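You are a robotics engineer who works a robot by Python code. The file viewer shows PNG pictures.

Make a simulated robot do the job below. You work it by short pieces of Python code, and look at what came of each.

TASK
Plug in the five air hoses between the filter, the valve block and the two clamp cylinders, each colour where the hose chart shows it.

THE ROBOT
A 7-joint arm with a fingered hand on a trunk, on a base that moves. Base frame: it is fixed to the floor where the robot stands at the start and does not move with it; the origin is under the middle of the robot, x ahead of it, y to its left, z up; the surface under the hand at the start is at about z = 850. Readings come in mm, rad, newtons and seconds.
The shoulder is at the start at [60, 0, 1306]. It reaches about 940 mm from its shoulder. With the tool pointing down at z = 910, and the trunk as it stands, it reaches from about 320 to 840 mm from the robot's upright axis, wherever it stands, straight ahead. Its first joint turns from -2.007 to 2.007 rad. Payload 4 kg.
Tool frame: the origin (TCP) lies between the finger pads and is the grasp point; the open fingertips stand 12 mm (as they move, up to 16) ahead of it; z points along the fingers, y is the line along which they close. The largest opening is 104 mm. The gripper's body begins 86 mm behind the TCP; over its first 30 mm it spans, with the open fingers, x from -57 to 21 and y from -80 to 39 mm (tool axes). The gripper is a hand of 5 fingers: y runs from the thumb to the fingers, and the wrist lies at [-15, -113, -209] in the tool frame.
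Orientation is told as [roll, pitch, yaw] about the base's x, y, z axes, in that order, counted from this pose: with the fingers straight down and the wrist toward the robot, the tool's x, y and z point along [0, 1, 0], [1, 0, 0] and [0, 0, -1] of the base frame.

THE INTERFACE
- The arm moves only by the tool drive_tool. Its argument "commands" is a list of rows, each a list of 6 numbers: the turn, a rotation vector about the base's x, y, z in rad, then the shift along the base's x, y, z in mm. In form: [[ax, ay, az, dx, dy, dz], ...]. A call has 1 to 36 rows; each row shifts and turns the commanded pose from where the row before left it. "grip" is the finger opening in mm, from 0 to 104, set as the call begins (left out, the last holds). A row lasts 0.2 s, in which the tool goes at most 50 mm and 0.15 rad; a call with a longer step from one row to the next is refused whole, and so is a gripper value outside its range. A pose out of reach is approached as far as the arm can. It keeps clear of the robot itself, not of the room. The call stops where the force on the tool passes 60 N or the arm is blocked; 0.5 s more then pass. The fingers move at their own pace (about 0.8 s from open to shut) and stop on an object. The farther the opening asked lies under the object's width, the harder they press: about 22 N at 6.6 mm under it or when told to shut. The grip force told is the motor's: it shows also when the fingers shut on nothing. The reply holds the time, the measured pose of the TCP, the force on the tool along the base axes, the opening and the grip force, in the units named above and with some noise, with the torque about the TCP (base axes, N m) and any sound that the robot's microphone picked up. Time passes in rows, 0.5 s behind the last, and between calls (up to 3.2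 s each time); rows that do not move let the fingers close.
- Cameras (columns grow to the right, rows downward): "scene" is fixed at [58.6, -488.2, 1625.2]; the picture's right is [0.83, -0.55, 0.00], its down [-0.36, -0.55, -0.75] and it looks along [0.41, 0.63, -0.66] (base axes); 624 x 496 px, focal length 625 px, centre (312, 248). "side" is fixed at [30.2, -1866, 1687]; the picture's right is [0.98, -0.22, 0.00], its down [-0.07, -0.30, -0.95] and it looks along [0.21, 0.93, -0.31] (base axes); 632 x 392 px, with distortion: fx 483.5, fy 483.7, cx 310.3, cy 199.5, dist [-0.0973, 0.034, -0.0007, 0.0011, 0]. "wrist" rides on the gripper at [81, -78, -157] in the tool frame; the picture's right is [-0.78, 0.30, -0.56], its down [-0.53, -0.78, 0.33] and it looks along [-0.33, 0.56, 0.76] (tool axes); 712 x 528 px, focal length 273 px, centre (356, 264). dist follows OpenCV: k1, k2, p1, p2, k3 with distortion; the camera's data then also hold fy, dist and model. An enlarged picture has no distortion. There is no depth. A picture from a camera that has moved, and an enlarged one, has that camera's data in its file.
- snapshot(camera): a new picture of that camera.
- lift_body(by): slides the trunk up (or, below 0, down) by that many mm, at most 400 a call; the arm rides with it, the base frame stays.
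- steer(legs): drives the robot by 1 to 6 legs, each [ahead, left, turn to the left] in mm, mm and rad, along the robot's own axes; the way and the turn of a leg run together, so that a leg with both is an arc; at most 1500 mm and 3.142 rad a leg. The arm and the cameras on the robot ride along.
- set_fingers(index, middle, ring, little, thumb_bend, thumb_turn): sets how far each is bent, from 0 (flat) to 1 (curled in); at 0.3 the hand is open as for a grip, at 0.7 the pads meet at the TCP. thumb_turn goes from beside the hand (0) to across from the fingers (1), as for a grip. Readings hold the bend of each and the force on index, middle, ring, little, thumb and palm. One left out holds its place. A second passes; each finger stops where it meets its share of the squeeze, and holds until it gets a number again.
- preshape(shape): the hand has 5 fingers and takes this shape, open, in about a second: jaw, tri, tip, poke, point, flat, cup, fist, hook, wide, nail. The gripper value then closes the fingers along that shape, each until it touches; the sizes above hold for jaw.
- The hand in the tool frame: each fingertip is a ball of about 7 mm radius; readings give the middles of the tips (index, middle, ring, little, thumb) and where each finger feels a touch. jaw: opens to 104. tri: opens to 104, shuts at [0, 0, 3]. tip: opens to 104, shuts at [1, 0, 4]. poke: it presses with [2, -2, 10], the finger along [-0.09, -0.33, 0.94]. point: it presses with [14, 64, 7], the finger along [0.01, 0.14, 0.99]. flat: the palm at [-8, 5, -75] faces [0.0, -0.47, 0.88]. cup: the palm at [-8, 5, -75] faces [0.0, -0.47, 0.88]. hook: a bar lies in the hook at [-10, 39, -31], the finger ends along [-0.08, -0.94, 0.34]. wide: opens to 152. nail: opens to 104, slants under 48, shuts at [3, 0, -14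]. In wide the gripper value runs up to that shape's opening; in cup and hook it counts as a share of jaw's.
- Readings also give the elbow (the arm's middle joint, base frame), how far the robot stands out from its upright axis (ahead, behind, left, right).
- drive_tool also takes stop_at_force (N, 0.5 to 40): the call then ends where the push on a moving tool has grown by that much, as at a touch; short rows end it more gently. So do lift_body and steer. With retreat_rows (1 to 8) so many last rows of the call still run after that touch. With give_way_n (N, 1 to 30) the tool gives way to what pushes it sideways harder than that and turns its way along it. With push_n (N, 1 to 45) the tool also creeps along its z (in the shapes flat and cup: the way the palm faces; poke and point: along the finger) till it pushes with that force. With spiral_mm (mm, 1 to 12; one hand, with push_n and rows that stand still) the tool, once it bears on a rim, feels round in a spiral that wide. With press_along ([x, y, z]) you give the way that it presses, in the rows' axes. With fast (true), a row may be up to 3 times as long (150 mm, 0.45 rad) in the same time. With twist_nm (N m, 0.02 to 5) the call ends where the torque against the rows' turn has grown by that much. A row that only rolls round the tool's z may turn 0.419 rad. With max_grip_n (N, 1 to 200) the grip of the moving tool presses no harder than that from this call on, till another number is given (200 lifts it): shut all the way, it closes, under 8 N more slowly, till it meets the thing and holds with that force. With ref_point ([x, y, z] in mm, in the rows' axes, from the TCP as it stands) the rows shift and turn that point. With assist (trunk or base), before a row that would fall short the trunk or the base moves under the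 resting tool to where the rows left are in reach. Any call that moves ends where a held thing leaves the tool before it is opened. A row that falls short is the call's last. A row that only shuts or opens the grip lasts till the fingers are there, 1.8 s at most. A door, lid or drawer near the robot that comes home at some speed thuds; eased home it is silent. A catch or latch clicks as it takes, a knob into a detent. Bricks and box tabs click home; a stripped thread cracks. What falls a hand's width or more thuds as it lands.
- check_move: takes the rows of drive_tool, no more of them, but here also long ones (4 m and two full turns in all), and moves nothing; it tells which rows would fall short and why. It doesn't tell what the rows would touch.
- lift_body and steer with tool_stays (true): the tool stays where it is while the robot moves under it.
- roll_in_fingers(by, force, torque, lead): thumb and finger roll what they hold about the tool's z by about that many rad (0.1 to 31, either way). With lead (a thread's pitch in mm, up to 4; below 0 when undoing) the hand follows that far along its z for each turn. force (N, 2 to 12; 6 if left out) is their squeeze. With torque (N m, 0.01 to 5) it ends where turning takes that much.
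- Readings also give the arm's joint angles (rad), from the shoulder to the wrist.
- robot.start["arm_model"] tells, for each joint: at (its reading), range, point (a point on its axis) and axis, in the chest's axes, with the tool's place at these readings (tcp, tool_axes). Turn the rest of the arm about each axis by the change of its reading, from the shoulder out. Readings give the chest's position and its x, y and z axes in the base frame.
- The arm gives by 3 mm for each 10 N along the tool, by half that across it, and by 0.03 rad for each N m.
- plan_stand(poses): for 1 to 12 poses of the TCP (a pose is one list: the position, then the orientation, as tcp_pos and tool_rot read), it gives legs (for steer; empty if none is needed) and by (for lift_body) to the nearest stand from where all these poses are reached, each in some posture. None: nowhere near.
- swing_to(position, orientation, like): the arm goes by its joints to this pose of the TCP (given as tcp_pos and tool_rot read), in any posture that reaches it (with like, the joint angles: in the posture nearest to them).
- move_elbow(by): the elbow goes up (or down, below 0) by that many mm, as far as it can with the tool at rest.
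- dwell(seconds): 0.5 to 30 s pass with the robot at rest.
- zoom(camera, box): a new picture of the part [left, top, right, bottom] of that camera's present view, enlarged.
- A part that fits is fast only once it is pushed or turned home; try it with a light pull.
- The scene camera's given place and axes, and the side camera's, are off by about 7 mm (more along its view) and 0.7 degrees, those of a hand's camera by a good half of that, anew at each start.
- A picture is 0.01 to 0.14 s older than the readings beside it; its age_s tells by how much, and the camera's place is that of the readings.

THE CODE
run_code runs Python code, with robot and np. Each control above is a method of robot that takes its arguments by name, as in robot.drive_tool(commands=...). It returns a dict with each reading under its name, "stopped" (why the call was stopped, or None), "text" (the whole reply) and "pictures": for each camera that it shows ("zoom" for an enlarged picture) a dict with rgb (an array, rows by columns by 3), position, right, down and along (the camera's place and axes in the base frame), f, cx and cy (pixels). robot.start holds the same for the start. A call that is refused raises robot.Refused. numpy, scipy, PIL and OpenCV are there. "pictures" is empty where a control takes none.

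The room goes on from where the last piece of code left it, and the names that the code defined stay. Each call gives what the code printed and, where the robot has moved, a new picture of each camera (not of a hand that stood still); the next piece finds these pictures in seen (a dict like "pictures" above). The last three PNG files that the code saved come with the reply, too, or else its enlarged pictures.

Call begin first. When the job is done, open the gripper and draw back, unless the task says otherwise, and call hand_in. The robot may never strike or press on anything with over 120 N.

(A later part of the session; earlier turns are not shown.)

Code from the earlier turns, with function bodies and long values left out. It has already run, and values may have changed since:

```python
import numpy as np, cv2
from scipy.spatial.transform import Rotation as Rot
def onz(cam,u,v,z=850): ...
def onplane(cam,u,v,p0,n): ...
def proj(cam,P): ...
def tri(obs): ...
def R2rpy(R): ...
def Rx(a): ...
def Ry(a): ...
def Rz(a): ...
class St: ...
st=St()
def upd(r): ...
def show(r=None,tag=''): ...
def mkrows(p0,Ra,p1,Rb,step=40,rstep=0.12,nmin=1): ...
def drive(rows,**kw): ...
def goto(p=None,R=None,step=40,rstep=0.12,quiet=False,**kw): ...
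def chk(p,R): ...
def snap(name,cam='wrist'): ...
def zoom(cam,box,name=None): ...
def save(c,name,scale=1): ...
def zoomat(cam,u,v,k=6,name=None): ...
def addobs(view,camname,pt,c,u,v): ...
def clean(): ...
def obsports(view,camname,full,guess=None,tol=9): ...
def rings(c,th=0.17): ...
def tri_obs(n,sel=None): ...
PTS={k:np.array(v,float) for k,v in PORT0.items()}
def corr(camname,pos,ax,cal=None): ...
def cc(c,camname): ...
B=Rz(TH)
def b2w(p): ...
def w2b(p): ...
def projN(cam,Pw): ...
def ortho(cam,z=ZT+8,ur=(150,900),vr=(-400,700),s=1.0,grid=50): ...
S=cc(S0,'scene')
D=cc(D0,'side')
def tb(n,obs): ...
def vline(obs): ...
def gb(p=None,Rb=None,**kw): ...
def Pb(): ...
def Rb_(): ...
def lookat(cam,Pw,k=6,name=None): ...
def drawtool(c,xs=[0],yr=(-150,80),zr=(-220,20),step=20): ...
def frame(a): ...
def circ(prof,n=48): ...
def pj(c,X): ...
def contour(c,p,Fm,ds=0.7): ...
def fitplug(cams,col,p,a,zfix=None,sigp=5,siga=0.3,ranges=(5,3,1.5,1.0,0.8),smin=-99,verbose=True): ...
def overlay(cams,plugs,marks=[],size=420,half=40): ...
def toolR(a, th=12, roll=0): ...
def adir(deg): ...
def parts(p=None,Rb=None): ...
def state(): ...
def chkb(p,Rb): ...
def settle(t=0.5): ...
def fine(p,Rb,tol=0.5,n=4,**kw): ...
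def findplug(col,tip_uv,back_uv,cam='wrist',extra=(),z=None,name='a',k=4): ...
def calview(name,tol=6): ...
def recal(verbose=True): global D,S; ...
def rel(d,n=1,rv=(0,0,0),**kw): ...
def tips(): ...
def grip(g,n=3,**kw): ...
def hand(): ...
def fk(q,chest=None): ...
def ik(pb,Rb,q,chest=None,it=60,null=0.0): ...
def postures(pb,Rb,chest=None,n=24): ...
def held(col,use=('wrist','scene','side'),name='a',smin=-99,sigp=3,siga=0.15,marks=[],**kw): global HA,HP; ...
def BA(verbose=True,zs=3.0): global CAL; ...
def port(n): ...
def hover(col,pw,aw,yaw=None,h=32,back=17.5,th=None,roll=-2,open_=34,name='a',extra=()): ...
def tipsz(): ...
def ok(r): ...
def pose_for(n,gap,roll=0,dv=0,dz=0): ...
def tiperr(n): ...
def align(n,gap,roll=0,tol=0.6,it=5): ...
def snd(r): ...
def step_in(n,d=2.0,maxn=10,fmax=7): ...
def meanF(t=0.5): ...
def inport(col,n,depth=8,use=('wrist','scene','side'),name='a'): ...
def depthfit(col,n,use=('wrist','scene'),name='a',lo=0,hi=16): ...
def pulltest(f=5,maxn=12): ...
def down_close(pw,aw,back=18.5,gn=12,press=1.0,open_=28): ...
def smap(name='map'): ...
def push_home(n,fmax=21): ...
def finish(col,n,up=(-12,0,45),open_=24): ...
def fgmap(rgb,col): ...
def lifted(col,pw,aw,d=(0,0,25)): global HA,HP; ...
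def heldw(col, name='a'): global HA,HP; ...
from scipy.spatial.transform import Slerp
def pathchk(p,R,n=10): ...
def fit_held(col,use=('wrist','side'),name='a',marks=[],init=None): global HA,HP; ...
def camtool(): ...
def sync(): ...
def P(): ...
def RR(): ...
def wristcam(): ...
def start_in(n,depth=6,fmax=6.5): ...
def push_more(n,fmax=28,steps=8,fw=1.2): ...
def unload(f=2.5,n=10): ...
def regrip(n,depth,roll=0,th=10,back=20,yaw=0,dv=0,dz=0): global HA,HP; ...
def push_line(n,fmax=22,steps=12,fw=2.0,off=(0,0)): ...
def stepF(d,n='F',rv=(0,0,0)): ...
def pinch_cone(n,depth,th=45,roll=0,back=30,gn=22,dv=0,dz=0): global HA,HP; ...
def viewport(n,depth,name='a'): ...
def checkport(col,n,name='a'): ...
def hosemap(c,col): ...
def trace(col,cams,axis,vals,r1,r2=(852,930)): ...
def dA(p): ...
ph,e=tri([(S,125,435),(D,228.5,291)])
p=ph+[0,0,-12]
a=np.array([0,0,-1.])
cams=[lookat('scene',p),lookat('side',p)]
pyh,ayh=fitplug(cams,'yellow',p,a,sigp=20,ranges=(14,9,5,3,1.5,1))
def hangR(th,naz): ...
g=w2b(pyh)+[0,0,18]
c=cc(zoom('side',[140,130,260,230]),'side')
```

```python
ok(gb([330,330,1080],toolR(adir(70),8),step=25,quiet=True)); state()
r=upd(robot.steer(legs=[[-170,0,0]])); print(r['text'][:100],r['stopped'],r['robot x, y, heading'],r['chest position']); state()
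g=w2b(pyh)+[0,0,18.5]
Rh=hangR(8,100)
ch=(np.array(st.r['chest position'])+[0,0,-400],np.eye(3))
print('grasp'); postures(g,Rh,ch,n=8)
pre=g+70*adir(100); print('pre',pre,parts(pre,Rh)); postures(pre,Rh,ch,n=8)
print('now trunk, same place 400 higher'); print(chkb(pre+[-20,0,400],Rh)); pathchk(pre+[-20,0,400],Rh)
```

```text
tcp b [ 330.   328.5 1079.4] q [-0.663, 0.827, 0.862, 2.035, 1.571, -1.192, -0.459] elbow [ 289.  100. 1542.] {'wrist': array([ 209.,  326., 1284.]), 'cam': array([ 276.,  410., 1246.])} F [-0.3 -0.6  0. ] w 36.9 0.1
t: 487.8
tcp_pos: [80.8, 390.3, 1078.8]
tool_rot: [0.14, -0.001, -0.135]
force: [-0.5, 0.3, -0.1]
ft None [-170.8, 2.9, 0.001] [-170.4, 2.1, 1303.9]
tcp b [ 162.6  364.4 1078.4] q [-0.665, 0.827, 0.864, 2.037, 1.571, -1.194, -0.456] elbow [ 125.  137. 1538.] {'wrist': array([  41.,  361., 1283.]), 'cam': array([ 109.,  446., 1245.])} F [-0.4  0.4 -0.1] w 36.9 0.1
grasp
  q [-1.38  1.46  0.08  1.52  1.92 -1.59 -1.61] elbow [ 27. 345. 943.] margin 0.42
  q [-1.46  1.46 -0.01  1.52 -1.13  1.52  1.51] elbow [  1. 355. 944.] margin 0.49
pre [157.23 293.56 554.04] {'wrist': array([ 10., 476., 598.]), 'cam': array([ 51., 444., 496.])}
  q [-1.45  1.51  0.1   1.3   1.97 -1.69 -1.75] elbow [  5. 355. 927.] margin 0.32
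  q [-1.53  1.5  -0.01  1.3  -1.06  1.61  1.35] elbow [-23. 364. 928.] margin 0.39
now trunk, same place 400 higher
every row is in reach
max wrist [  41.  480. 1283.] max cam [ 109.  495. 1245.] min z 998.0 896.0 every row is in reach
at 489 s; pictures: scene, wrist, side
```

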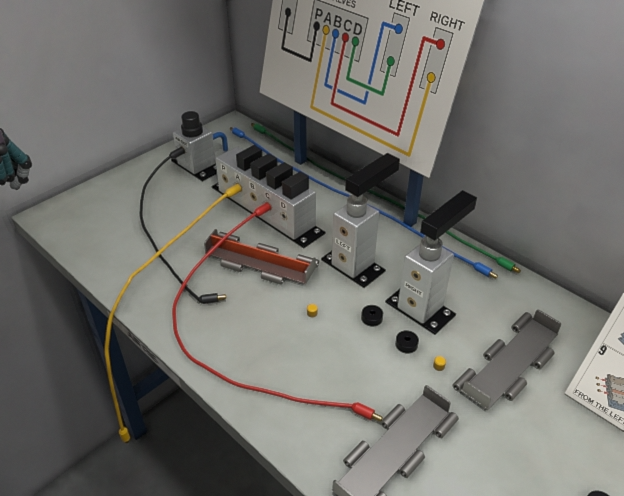

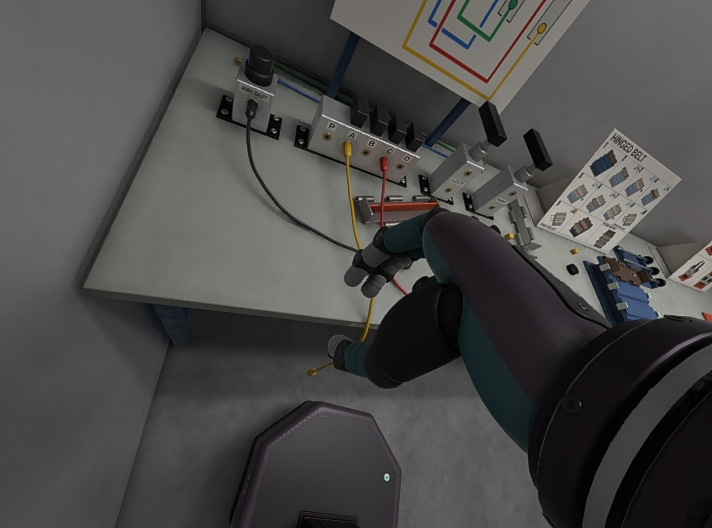

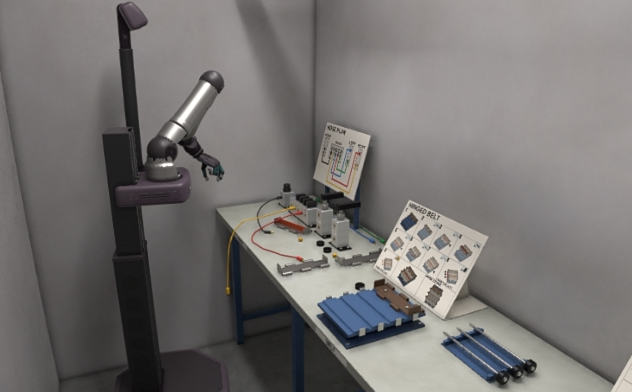

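```python
p=np.array([105,296,954.]); pathchk(p,Rh)
ok(gb(p,Rh,step=20,rstep=0.1,quiet=True,stop_at_force=8)); state()
r=upd(robot.lift_body(by=-400,stop_at_force=8)); print(r['stopped'],r['chest position']); state()
```

```text
max wrist [  41.  482. 1283.] max cam [ 109.  496. 1245.] min z 998.0 896.0 every row is in reach
tcp b [102.8 296.  955.8] q [-1.485, 1.499, 0.215, 1.34, 1.997, -1.778, -1.667] elbow [  -5.  357. 1329.] {'wrist': array([ -44.,  478., 1000.]), 'cam': array([ -3., 447., 898.])} F [-0.1 -0.5  0. ] w 36.9 0.0
None [-171.3, 1.8, 905.0]
tcp b [102.5 294.9 556.6] q [-1.482, 1.504, 0.216, 1.335, 1.991, -1.78, -1.667] elbow [ -5. 356. 927.] {'wrist': array([-44., 477., 601.]), 'cam': array([ -3., 446., 499.])} F [-0.1 -0.1 -0.5] w 36.9 0.0
at 526 s; pictures: scene, wrist, side
```

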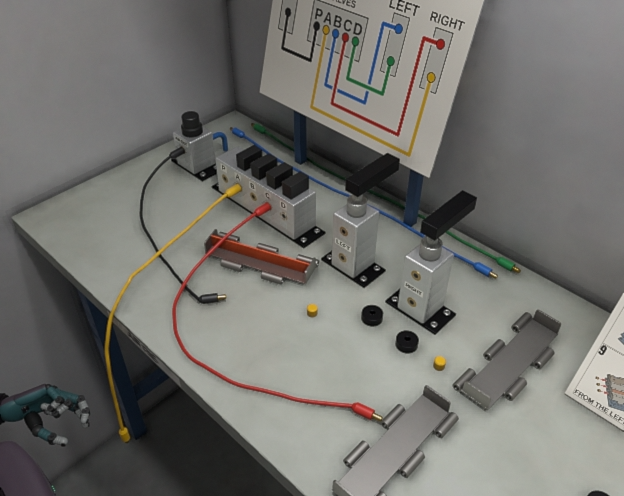

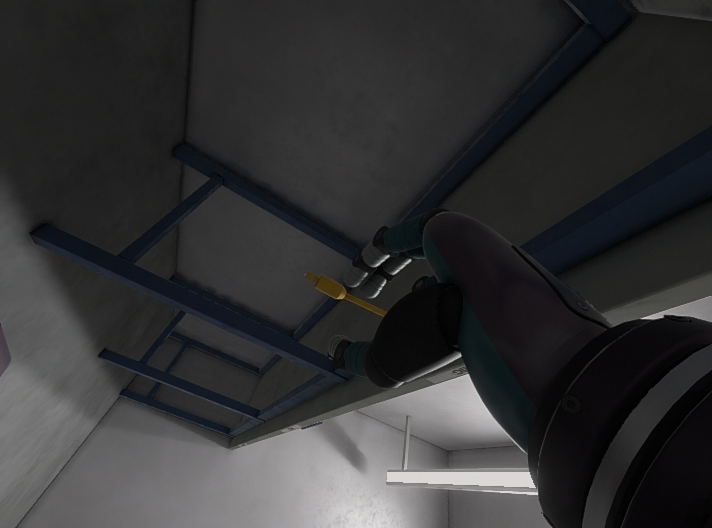

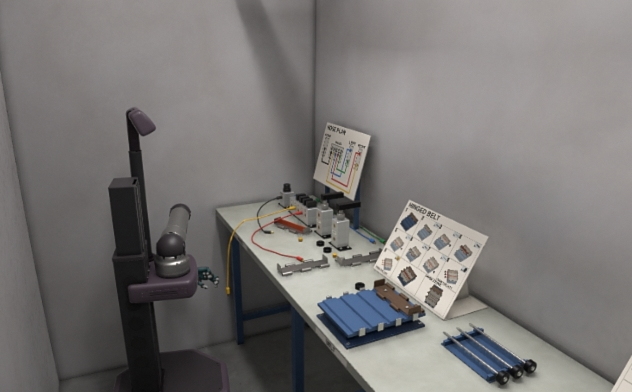

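```python
n=adir(100); g=w2b(pyh)+[0,0,18.5]
ok(gb(g+45*n,Rh,step=10,quiet=True,stop_at_force=5)); fine(g+45*n,Rh,tol=1.2,n=2); settle(1); state()
cams=[lookat('wrist',pyh,5),lookat('scene',pyh),lookat('side',pyh)]
p1,a1=fitplug(cams[1:],'yellow',pyh,ayh,sigp=10,ranges=(6,4,2,1))
p2,a2=fitplug(cams,'yellow',p1,a1,sigp=10,ranges=(8,5,3,2,1))
save(overlay(cams,[(p2,a2)],tips(),size=500,half=65),'a')
```

```text
tcp b [161.9 269.1 553.6] q [-1.379, 1.494, 0.161, 1.379, 1.906, -1.698, -1.686] elbow [ 30. 345. 933.] {'wrist': array([ 15., 451., 598.]), 'cam': array([ 56., 420., 496.])} F [0.4 0.4 0.1] w 36.9 0.1
yellow bench p [169.26 224.33 535.78] axis [-0.  0. -1.] n [100, 150] med 0.08
yellow bench p [168.35 221.13 537.2 ] axis [-0.    0.01 -1.  ] n [153, 101, 150] med 0.14
at 534 s; pictures: scene, wrist, side, a.png
```

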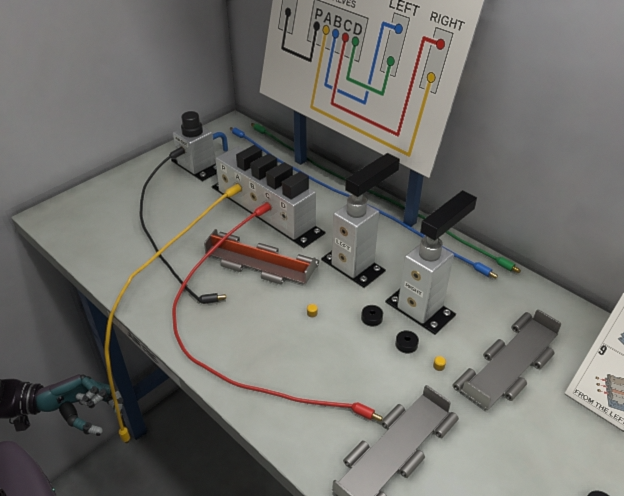

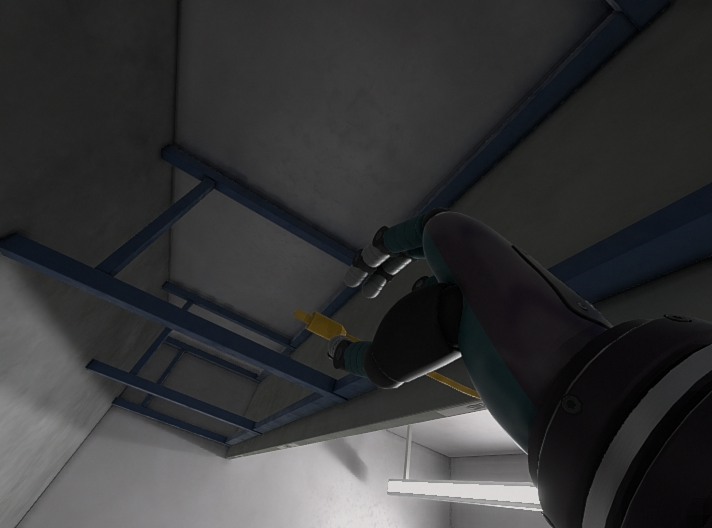

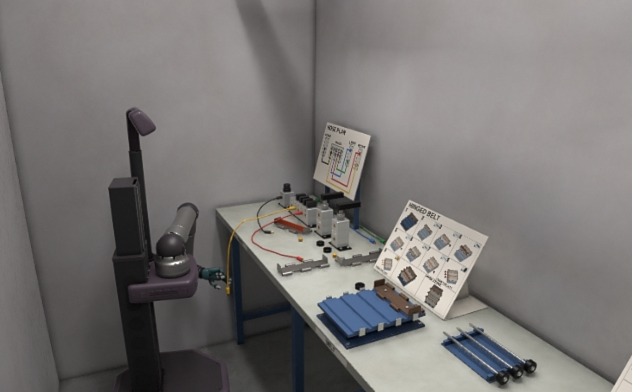

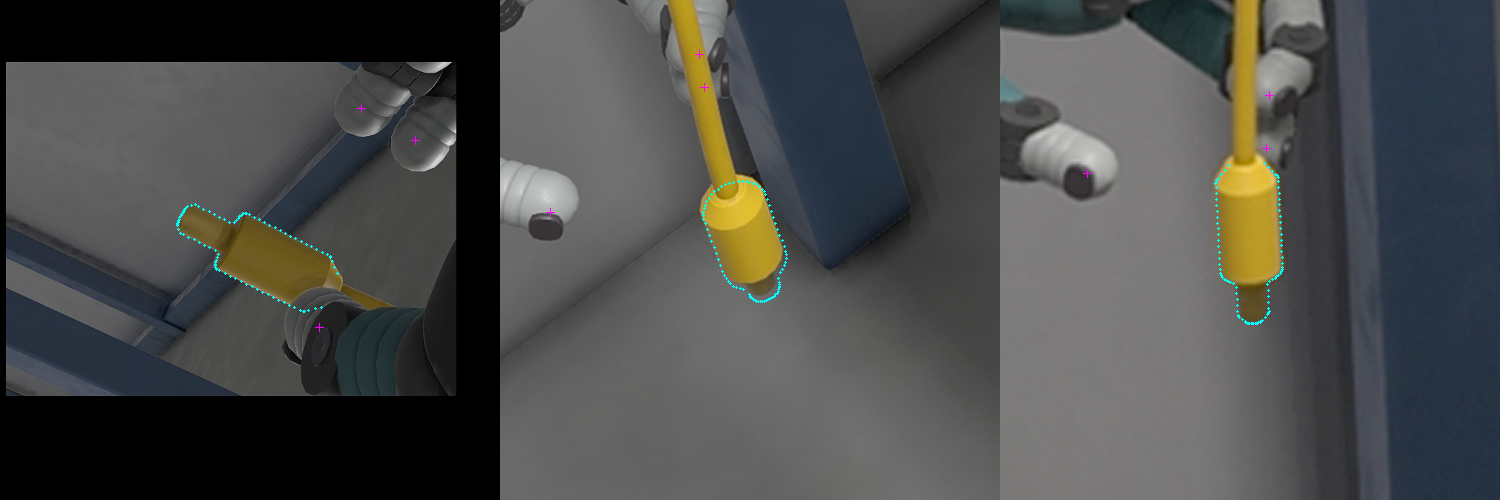

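```python
pf=np.array([168.2,220.6,537.2]); g=pf+[0,0,18.5]-Rh@np.array([0,-0.5,3.0])
ok(gb(g,Rh,step=5,quiet=True,stop_at_force=4)); print(fine(g,Rh,tol=0.9,n=3)); settle(1)
cams=[lookat('wrist',pyh,5),lookat('scene',pyh),lookat('side',pyh)]
p1,a1=fitplug(cams[1:],'yellow',pyh,ayh,sigp=3,ranges=(3,2,1))
p2,a2=fitplug([cams[0],cams[2]],'yellow',b2w(pf),ayh,sigp=2,ranges=(3,2,1)); print(RR().T@(p2-P()))
save(overlay(cams,[(p2,a2)],tips(),size=500,half=50),'a')
```

```text
[-0.2   0.86 -0.36]
yellow bench p [169.26 224.28 535.79] axis [-0. -0. -1.] n [101, 150] med 0.08
yellow bench p [168.41 221.16 536.78] axis [-0.    0.01 -1.  ] n [165, 150] med 0.13
[19.16 -0.01  4.32]
at 544 s; pictures: scene, wrist, side, a.png
```

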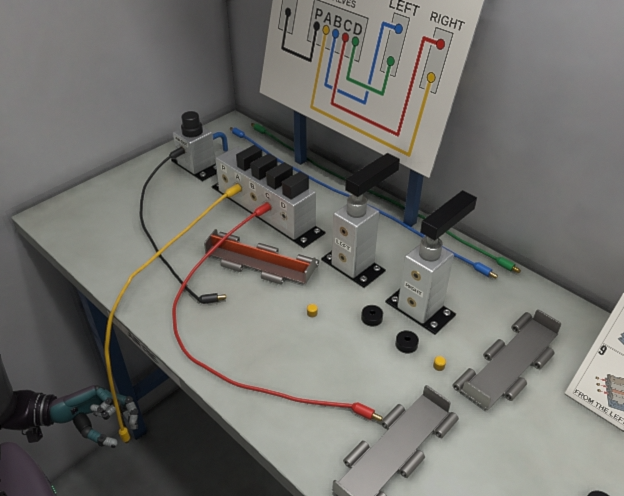

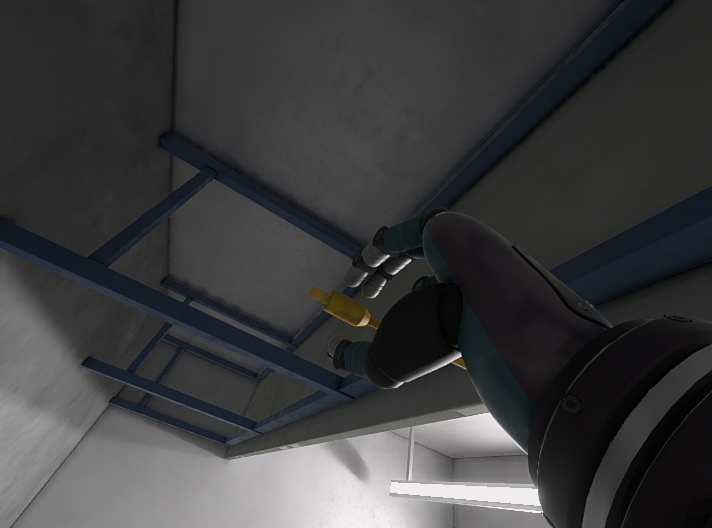

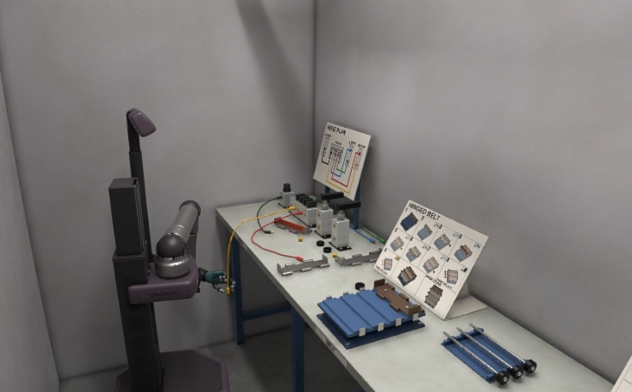

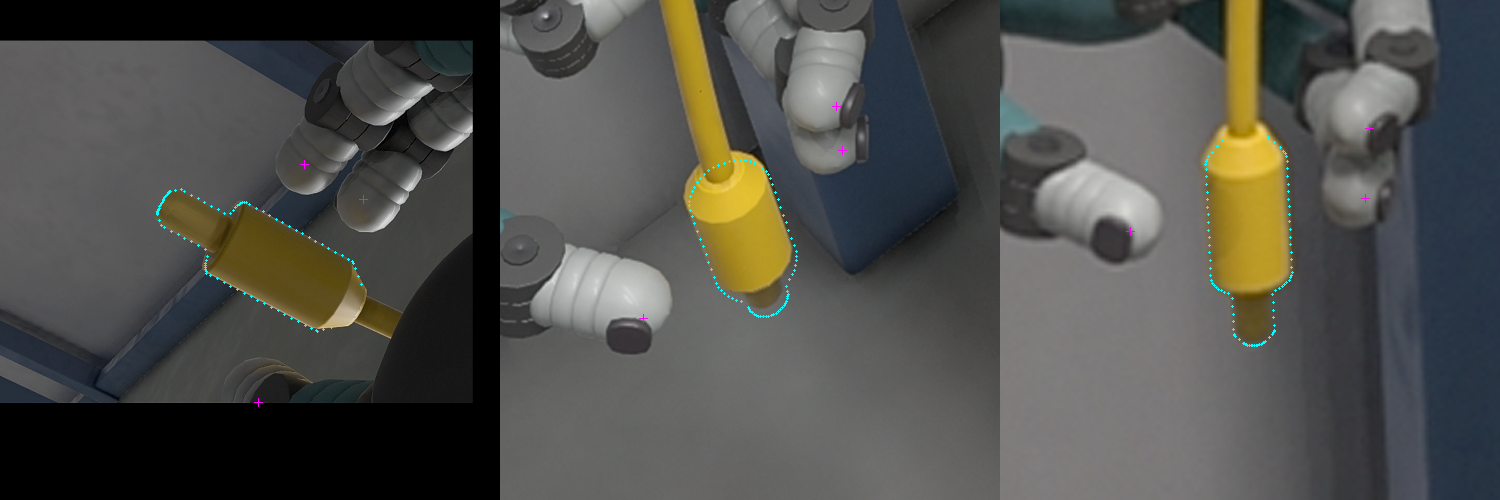

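```python
grip(20,2); grip(0,5,max_grip_n=11); hand(); settle(1); hand()
HP=np.array([19,-1.5,5.5]);HA=np.array([.99,0,.14])
p=P()+RR()@HP
save(overlay([lookat('wrist',p,5),lookat('scene',p),lookat('side',p)],[(p,RR()@HA)],tips(),size=450),'a')
```

```text
w 12.7 g 11.3 ff [5.0, 4.2, 0.0, 0.0, 9.5, 0.2] tips [[8.3, 12.0, 4.2], [-8.8, 11.4, 3.6], [-0.4, -12.8, 2.2]] touch [[8.4, 8.1, 4.7], [-7.5, 8.7, 3.1], None, None, [0.4, -7.9, 1.6]] []
w 12.8 g 11.1 ff [5.3, 4.0, 0.1, 0.1, 9.9, 0.0] tips [[8.6, 11.8, 5.0], [-8.8, 11.4, 3.6], [-0.9, -13.3, 1.0]] touch [[8.4, 7.3, 4.2], [-7.1, 8.4, 4.0], None, None, [-0.1, -7.9, 2.0]] []
at 552 s; pictures: scene, wrist, side, a.png
```

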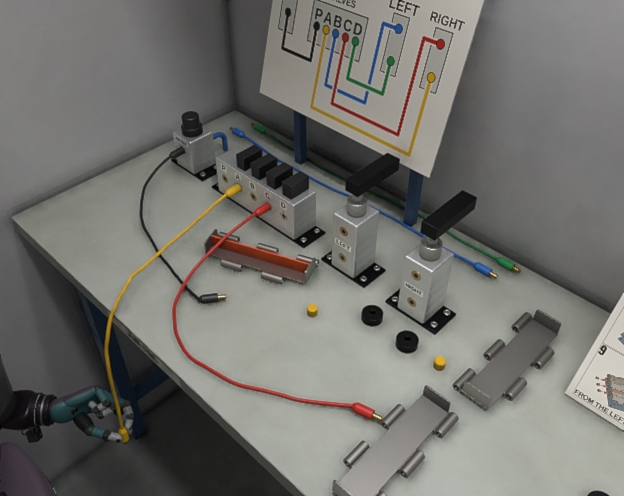

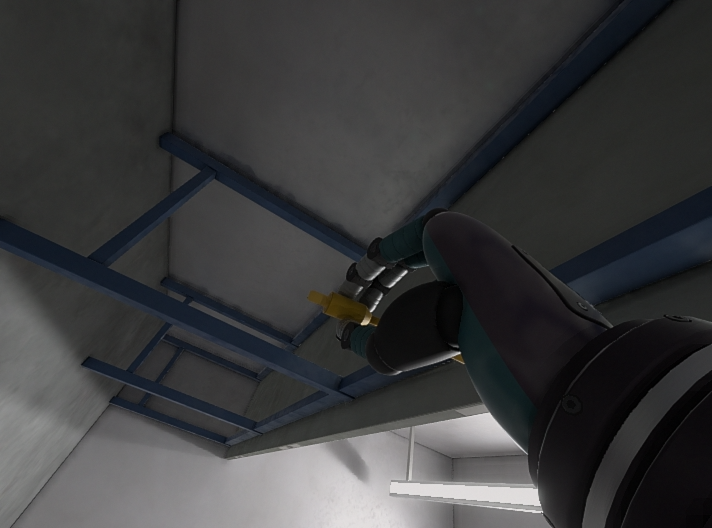

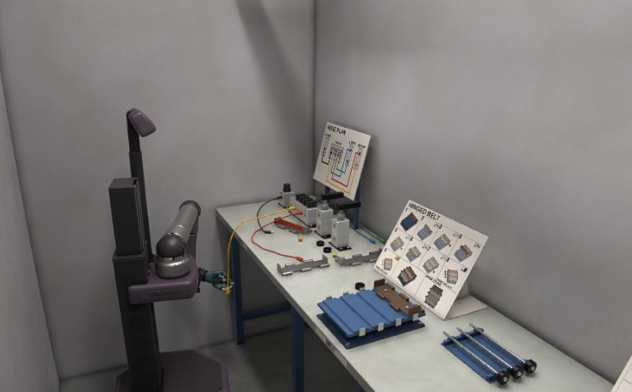

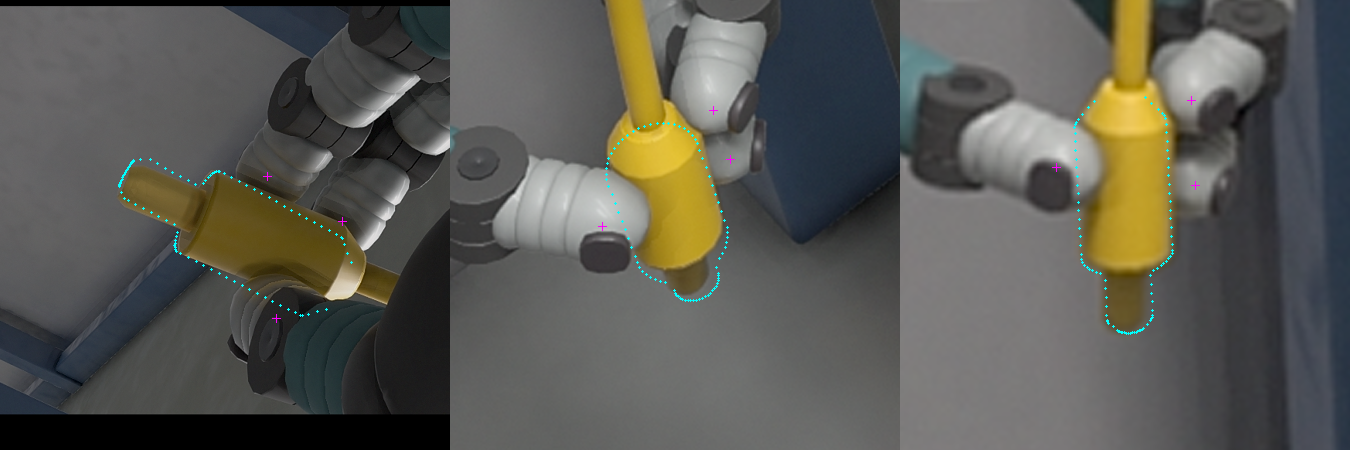

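```python
def blend(Ra,Rb,t): return Slerp([0,1],Rot.from_matrix([Ra,Rb]))(t).as_matrix()
Rd=toolR(adir(90),8)
p1,R1=[115,330,620],blend(Rh,Rd,0.4); w,c=pathchk(p1,R1); assert w[1]<530 and c[1]<570
ok(gb(p1,R1,step=10,rstep=0.07,quiet=True,stop_at_force=4)); state()
r=upd(robot.lift_body(by=150)); print(r['stopped']); state(); hand()
p2,R2=[110,430,850],blend(Rh,Rd,0.95); w,c=pathchk(p2,R2); assert w[1]<530 and c[1]<570
ok(gb(p2,R2,step=12,rstep=0.08,quiet=True)); state()
r=upd(robot.lift_body(by=250)); print(r['stopped'],r['chest position']); state(); hand()
```

```text
max wrist [ 21. 457. 772.] max cam [ 61. 490. 668.] min z 601.0 499.0 every row is in reach
tcp b [114.4 330.6 619.6] q [-1.325, 1.044, 0.325, 1.698, 1.974, -1.424, -1.319] elbow [  26.  298. 1079.] {'wrist': array([-18., 458., 771.]), 'cam': array([ 18., 491., 667.])} F [-0.4 -0.1 -0.1] w 11.7 11.0
None
tcp b [114.6 331.3 770.4] q [-1.335, 1.044, 0.312, 1.698, 1.981, -1.415, -1.321] elbow [  24.  293. 1233.] {'wrist': array([-18., 459., 922.]), 'cam': array([ 18., 491., 818.])} F [-1.5 -0.5 -0.2] w 11.7 10.9
w 11.7 g 10.9 ff [5.6, 4.0, 0.0, 0.1, 9.6, 0.0] tips [[7.3, 12.3, 3.8], [-8.8, 11.4, 3.6], [-1.0, -14.1, 2.8]] touch [[7.8, 7.2, 4.4], [-7.2, 7.9, 2.8], None, None, [-0.3, -8.9, 2.3]] []
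max wrist [  -4.  459. 1057.] max cam [  30.  509. 1011.] min z 922.0 818.0 every row is in reach
tcp b [110.  431.1 849.9] q [-1.187, 0.625, 0.4, 1.953, 1.822, -0.867, -0.794] elbow [   7.  191. 1339.] {'wrist': array([  -5.,  403., 1057.]), 'cam': array([  30.,  502., 1011.])} F [-0.4  0.1 -0.6] w 11.7 10.8
None [-170.3, 2.5, 1302.9]
tcp b [ 110.4  432.1 1098.9] q [-1.185, 0.621, 0.401, 1.955, 1.824, -0.867, -0.799] elbow [   6.  191. 1586.] {'wrist': array([  -4.,  404., 1306.]), 'cam': array([  31.,  503., 1260.])} F [ 0.5 -0.4 -0.4] w 11.7 11.3
w 11.7 g 11.3 ff [5.6, 4.1, 0.0, 0.0, 9.5, 0.0] tips [[7.3, 12.3, 3.8], [-8.8, 11.4, 3.6], [-1.0, -14.1, 2.8]] touch [[8.2, 7.4, 4.2], [-6.6, 8.0, 2.6], None, None, [-0.4, -8.6, 1.1]] []
at 567 s; pictures: scene, wrist, side
```

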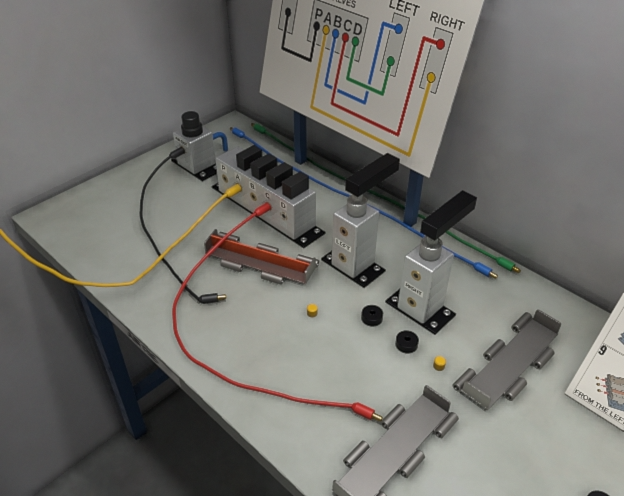

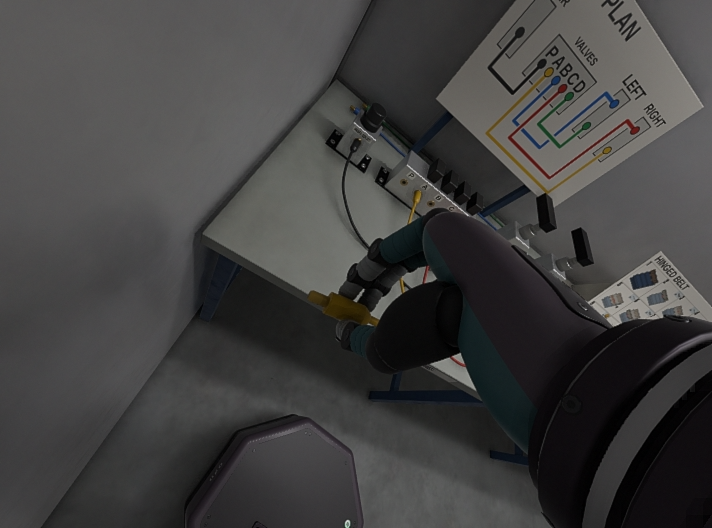

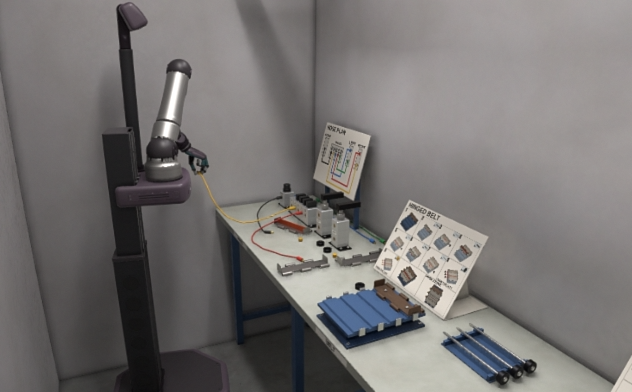

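```python
r=upd(robot.steer(legs=[[90,0,0]])); print(r['stopped'],r['robot x, y, heading'],r['chest position'])
for p,yaw in [([320,380,1270],60),([400,260,1330],20)]:
    R=toolR(adir(yaw),8); pathchk(p,R); ok(gb(p,R,step=14,rstep=0.08,quiet=True)); state()
c=zoom('side',[200,60,380,280]); save(c,'a',1.4)
for p,yaw in [([430,100,1290],0),([460,-40,1190],0)]:
    R=toolR(adir(yaw),8); pathchk(p,R); ok(gb(p,R,step=12,rstep=0.08,quiet=True)); state()
hand(); settle(1); c=zoom('side',[200,100,380,290]); save(c,'b',1.4)
```

```text
None [-86.3, -2.1, 0.0] [-80.9, 2.5, 1303.0]
max wrist [ 200.  398. 1475.] max cam [ 282.  483. 1437.] min z 1306.0 1260.0 every row is in reach
tcp b [ 322.2  380.2 1270. ] q [-0.944, 0.419, 0.426, 1.623, 2.239, -1.222, -1.087] elbow [  82.   99. 1624.] {'wrist': array([ 201.,  400., 1474.]), 'cam': array([ 283.,  471., 1436.])} F [ 0.1 -0.8 -0.2] w 11.2 10.7
max wrist [ 320.  400. 1535.] max cam [ 428.  471. 1497.] min z 1474.0 1436.0 every row is in reach
tcp b [ 398.1  258.5 1331.9] q [-0.819, 0.428, 0.26, 1.393, 2.423, -1.58, -0.93] elbow [  96.   88. 1621.] {'wrist': array([ 319.,  349., 1538.]), 'cam': array([ 427.,  351., 1499.])} F [ 0.3  0.  -0.1] w 11.1 11.3
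max wrist [ 386.  349. 1538.] max cam [ 488.  351. 1499.] min z 1495.0 1457.0 every row is in reach
tcp b [ 429.8  101.5 1287.3] q [-0.607, 0.387, 0.108, 1.576, 2.47, -1.449, -0.853] elbow [ 100.   54. 1624.] {'wrist': array([ 385.,  215., 1492.]), 'cam': array([ 487.,  181., 1454.])} F [-0.   0.7  0.1] w 10.9 11.1
max wrist [ 416.  215. 1492.] max cam [ 518.  181. 1454.] min z 1395.0 1357.0 every row is in reach
tcp b [ 458.9  -41.  1190.6] q [-0.36, 0.487, 0.012, 1.744, 2.351, -1.056, -0.908] elbow [ 141.   30. 1610.] {'wrist': array([ 415.,   73., 1395.]), 'cam': array([ 517.,   37., 1357.])} F [ 0.4 -1.7 -0.6] w 11.0 11.1
w 11.0 g 11.1 ff [5.3, 5.1, 0.1, 0.0, 9.7, 0.0] tips [[7.1, 10.7, 4.2], [-8.0, 12.3, 3.2], [0.1, -14.0, 3.1]] touch [[8.8, 6.9, 4.0], [-6.0, 6.5, 1.8], None, None, [0.0, -9.4, 2.6]] []
at 584 s; pictures: scene, wrist, side, a.png, b.png
```

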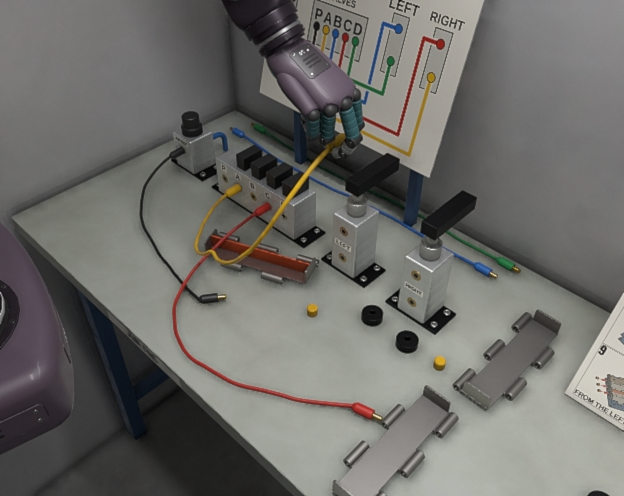

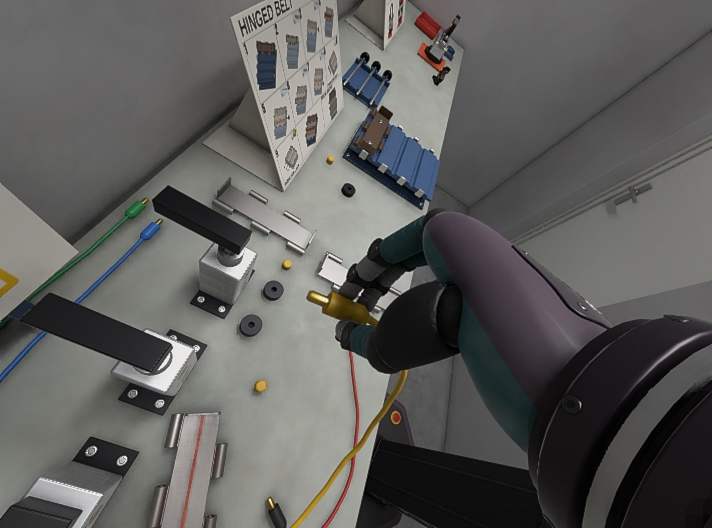

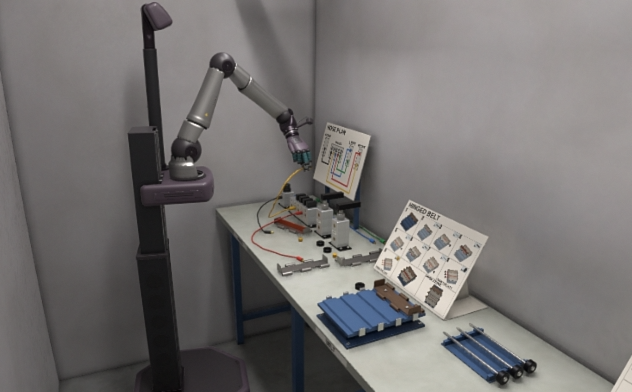

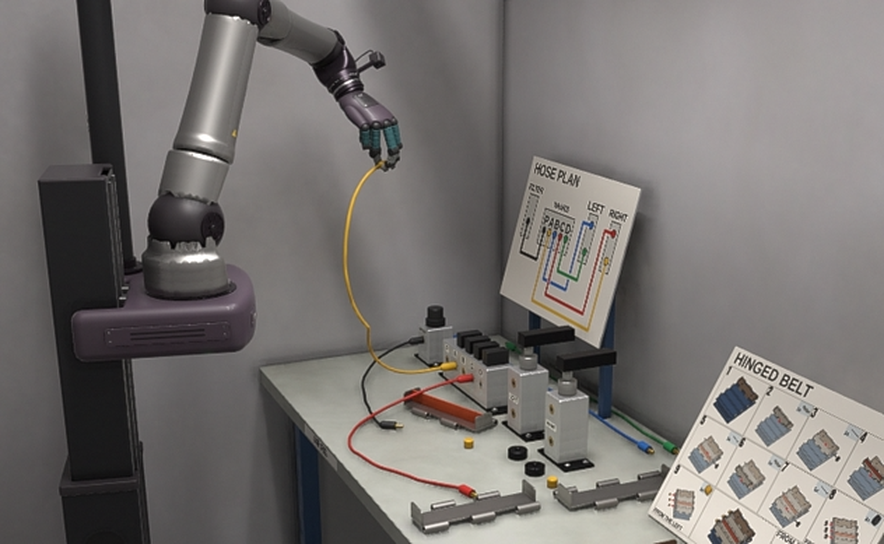

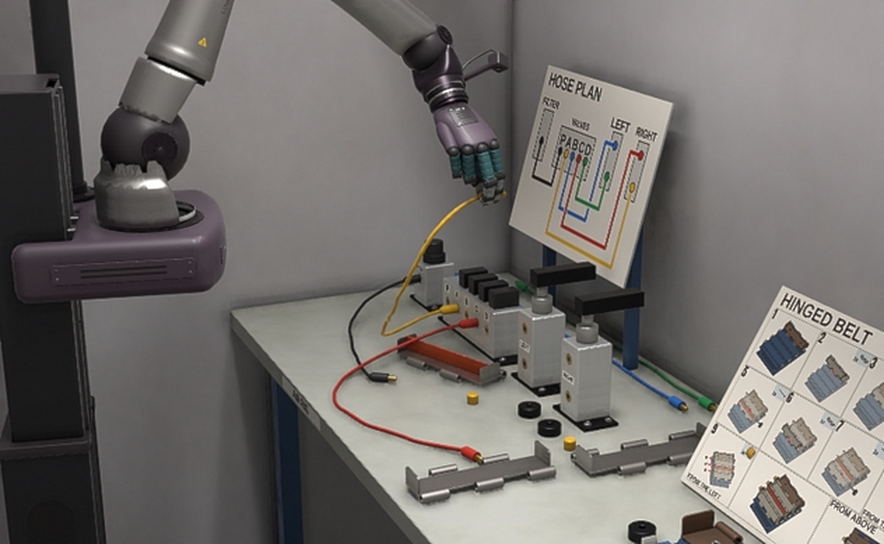

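```python
R=toolR(adir(0),8)
ok(gb([450,-125,1060],R,step=12,quiet=True)); ok(gb([455,-130,950],R,step=8,quiet=True)); settle(1); state()
def portcheck(names):
    c=wristcam(); out=[]
    for n in names:
        uv=proj(c,PTS[n])
        if not(20<uv[0]<690 and 20<uv[1]<510): continue
        z=cc(zoomat('wrist',*uv),'wrist'); q=proj(z,PTS[n]); rs=rings(z)
        if not rs: continue
        b=min(rs,key=lambda r:np.hypot(r[0]-q[0],r[1]-q[1])); mm=((PTS[n]-z['position'])@z['along'])/z['f']
        d=((b[0]-q[0])*z['right']+(b[1]-q[1])*z['down'])*mm
        if np.linalg.norm(d)<8: print(n,'seen minus model',w2b(d).round(1))
portcheck(['RB','RT','LB','LT'])
fit_held('yellow',init=([19,-2.5,5.5],[.99,-.03,.13])); smap()
```

```text
tcp b [ 455.7 -131.5  952. ] q [-0.347, 1.047, -0.229, 1.73, 2.053, -0.518, -0.501] elbow [ 274.   46. 1480.] {'wrist': array([ 411.,  -18., 1156.]), 'cam': array([ 514.,  -52., 1118.])} F [ 0.1 -0.5 -0.3] w 10.6 10.6
RB seen minus model [ 0.6 -1.1  0.6]
RT seen minus model [ 0.6 -0.9  0.5]
yellow in tool [19.61 -2.46  3.78] [ 0.99 -0.11  0.08] n [178, 45] pin [ 0.  -1.2  3.4] [-19.6   0.8  -1.2]
at 591 s; pictures: scene, wrist, side, a.png, map.png
```

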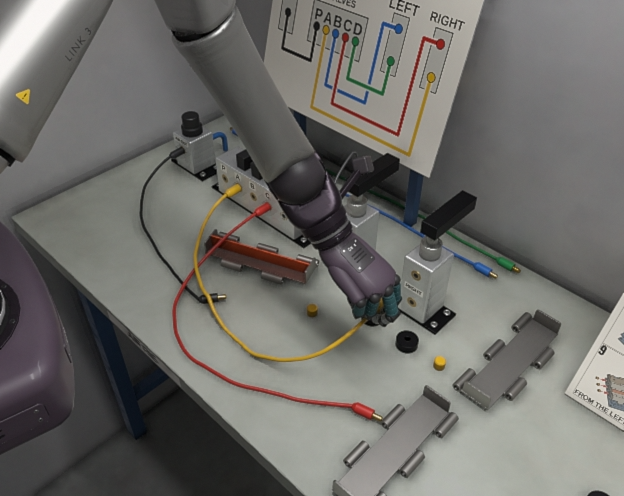

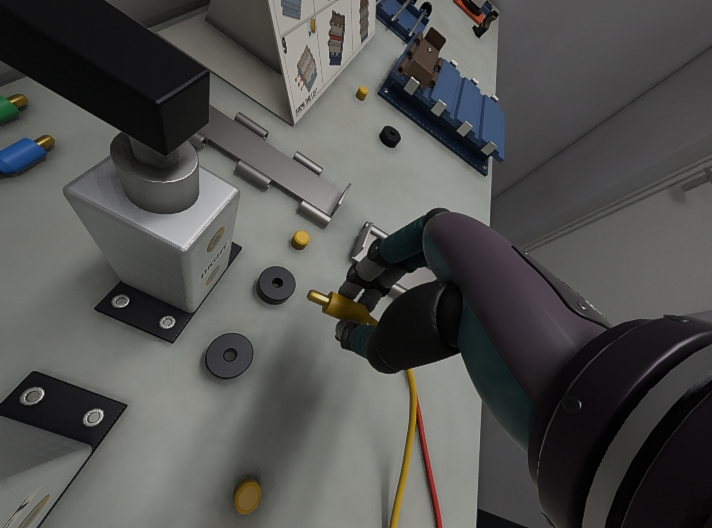

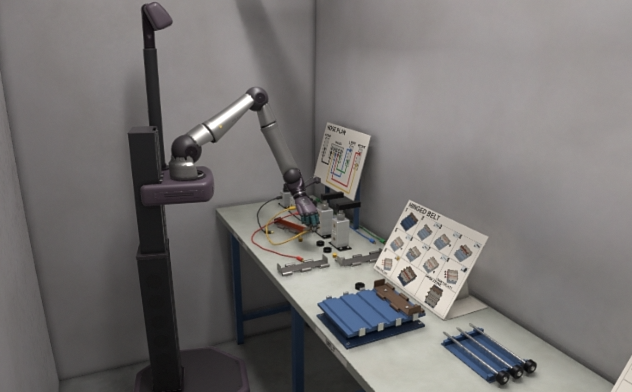

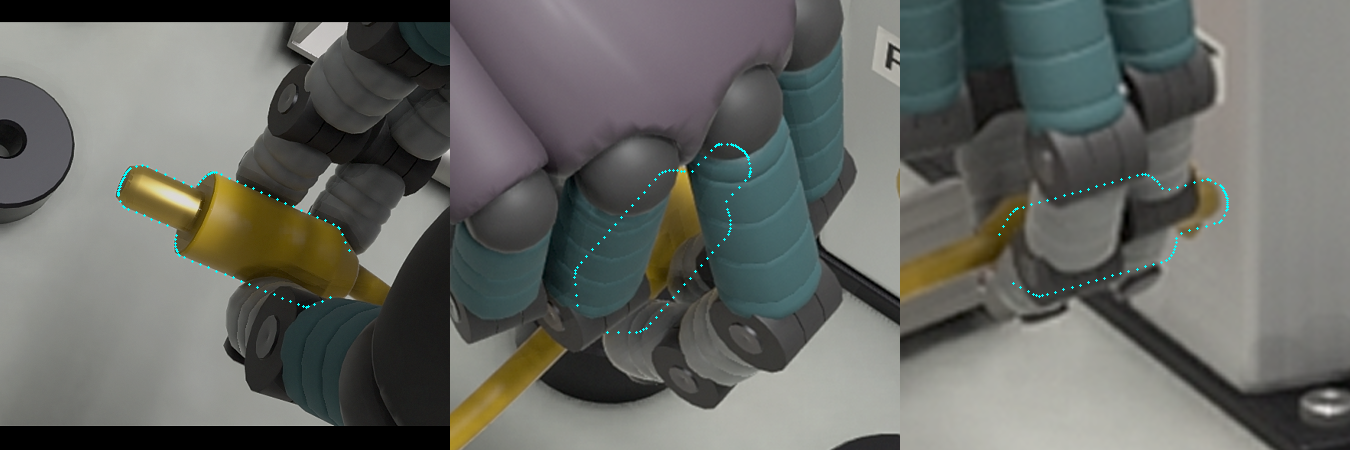

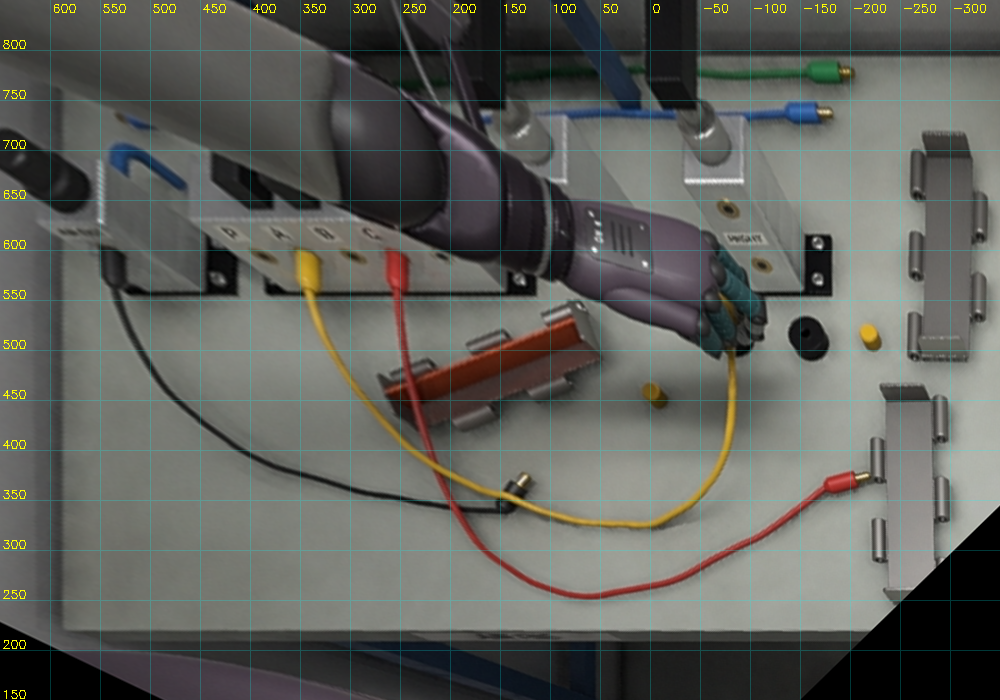

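```python
p,R=pose_for('RB',16); pathchk(p,R)
ok(gb(p+[-12,0,20],R,step=8,quiet=True)); ok(gb(p,R,step=5,quiet=True,stop_at_force=5)); settle(); state()
fit_held('yellow',marks=[PTS['RB']],name='b'); print(tiperr('RB')); portcheck(['RB','RT'])
align('RB',7); settle(); fit_held('yellow',marks=[PTS['RB']]); print(tiperr('RB')); hand()
```

```text
max wrist [ 486.  -13. 1156.] max cam [ 581.  -52. 1118.] min z 1100.0 1056.0 every row is in reach
tcp b [ 506.1 -128.6  894.3] q [-0.251, 1.274, -0.101, 1.358, 2.239, -0.744, -0.67] elbow [ 312.   16. 1406.] {'wrist': array([ 487.,  -11., 1100.]), 'cam': array([ 582.,  -57., 1057.])} F [ 0.3 -0.5  0.3] w 10.3 11.6
yellow in tool [19.43 -2.52  4.24] [ 0.99 -0.11  0.09] n [169, 48] pin [ 0.   -0.95  3.4 ] [-19.5   0.6  -1. ]
(array([-15.43,   1.18,   0.71]), array([ 0.1, -0.7]))
aligned (array([-5.67,  0.3 , -0.69]), array([0.1, 0.1])) 4
yellow in tool [18.25 -2.51  3.91] [ 0.99 -0.12  0.07] n [117, 48] pin [ 0.   -0.95  3.4 ] [-18.3   0.7  -0.7]
(array([-7.18,  0.96,  0.29]), array([0.8, 1.7]))
w 10.3 g 10.9 ff [5.3, 4.1, 0.0, 0.0, 9.1, 0.1] tips [[7.1, 10.7, 4.2], [-8.9, 12.5, 4.0], [-1.6, -13.5, 3.3]] touch [[7.8, 6.7, 3.4], [-7.8, 6.7, 3.2], None, None, [0.1, -8.5, 2.6]] []
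at 599 s; pictures: scene, wrist, side, b.png, a.png
```

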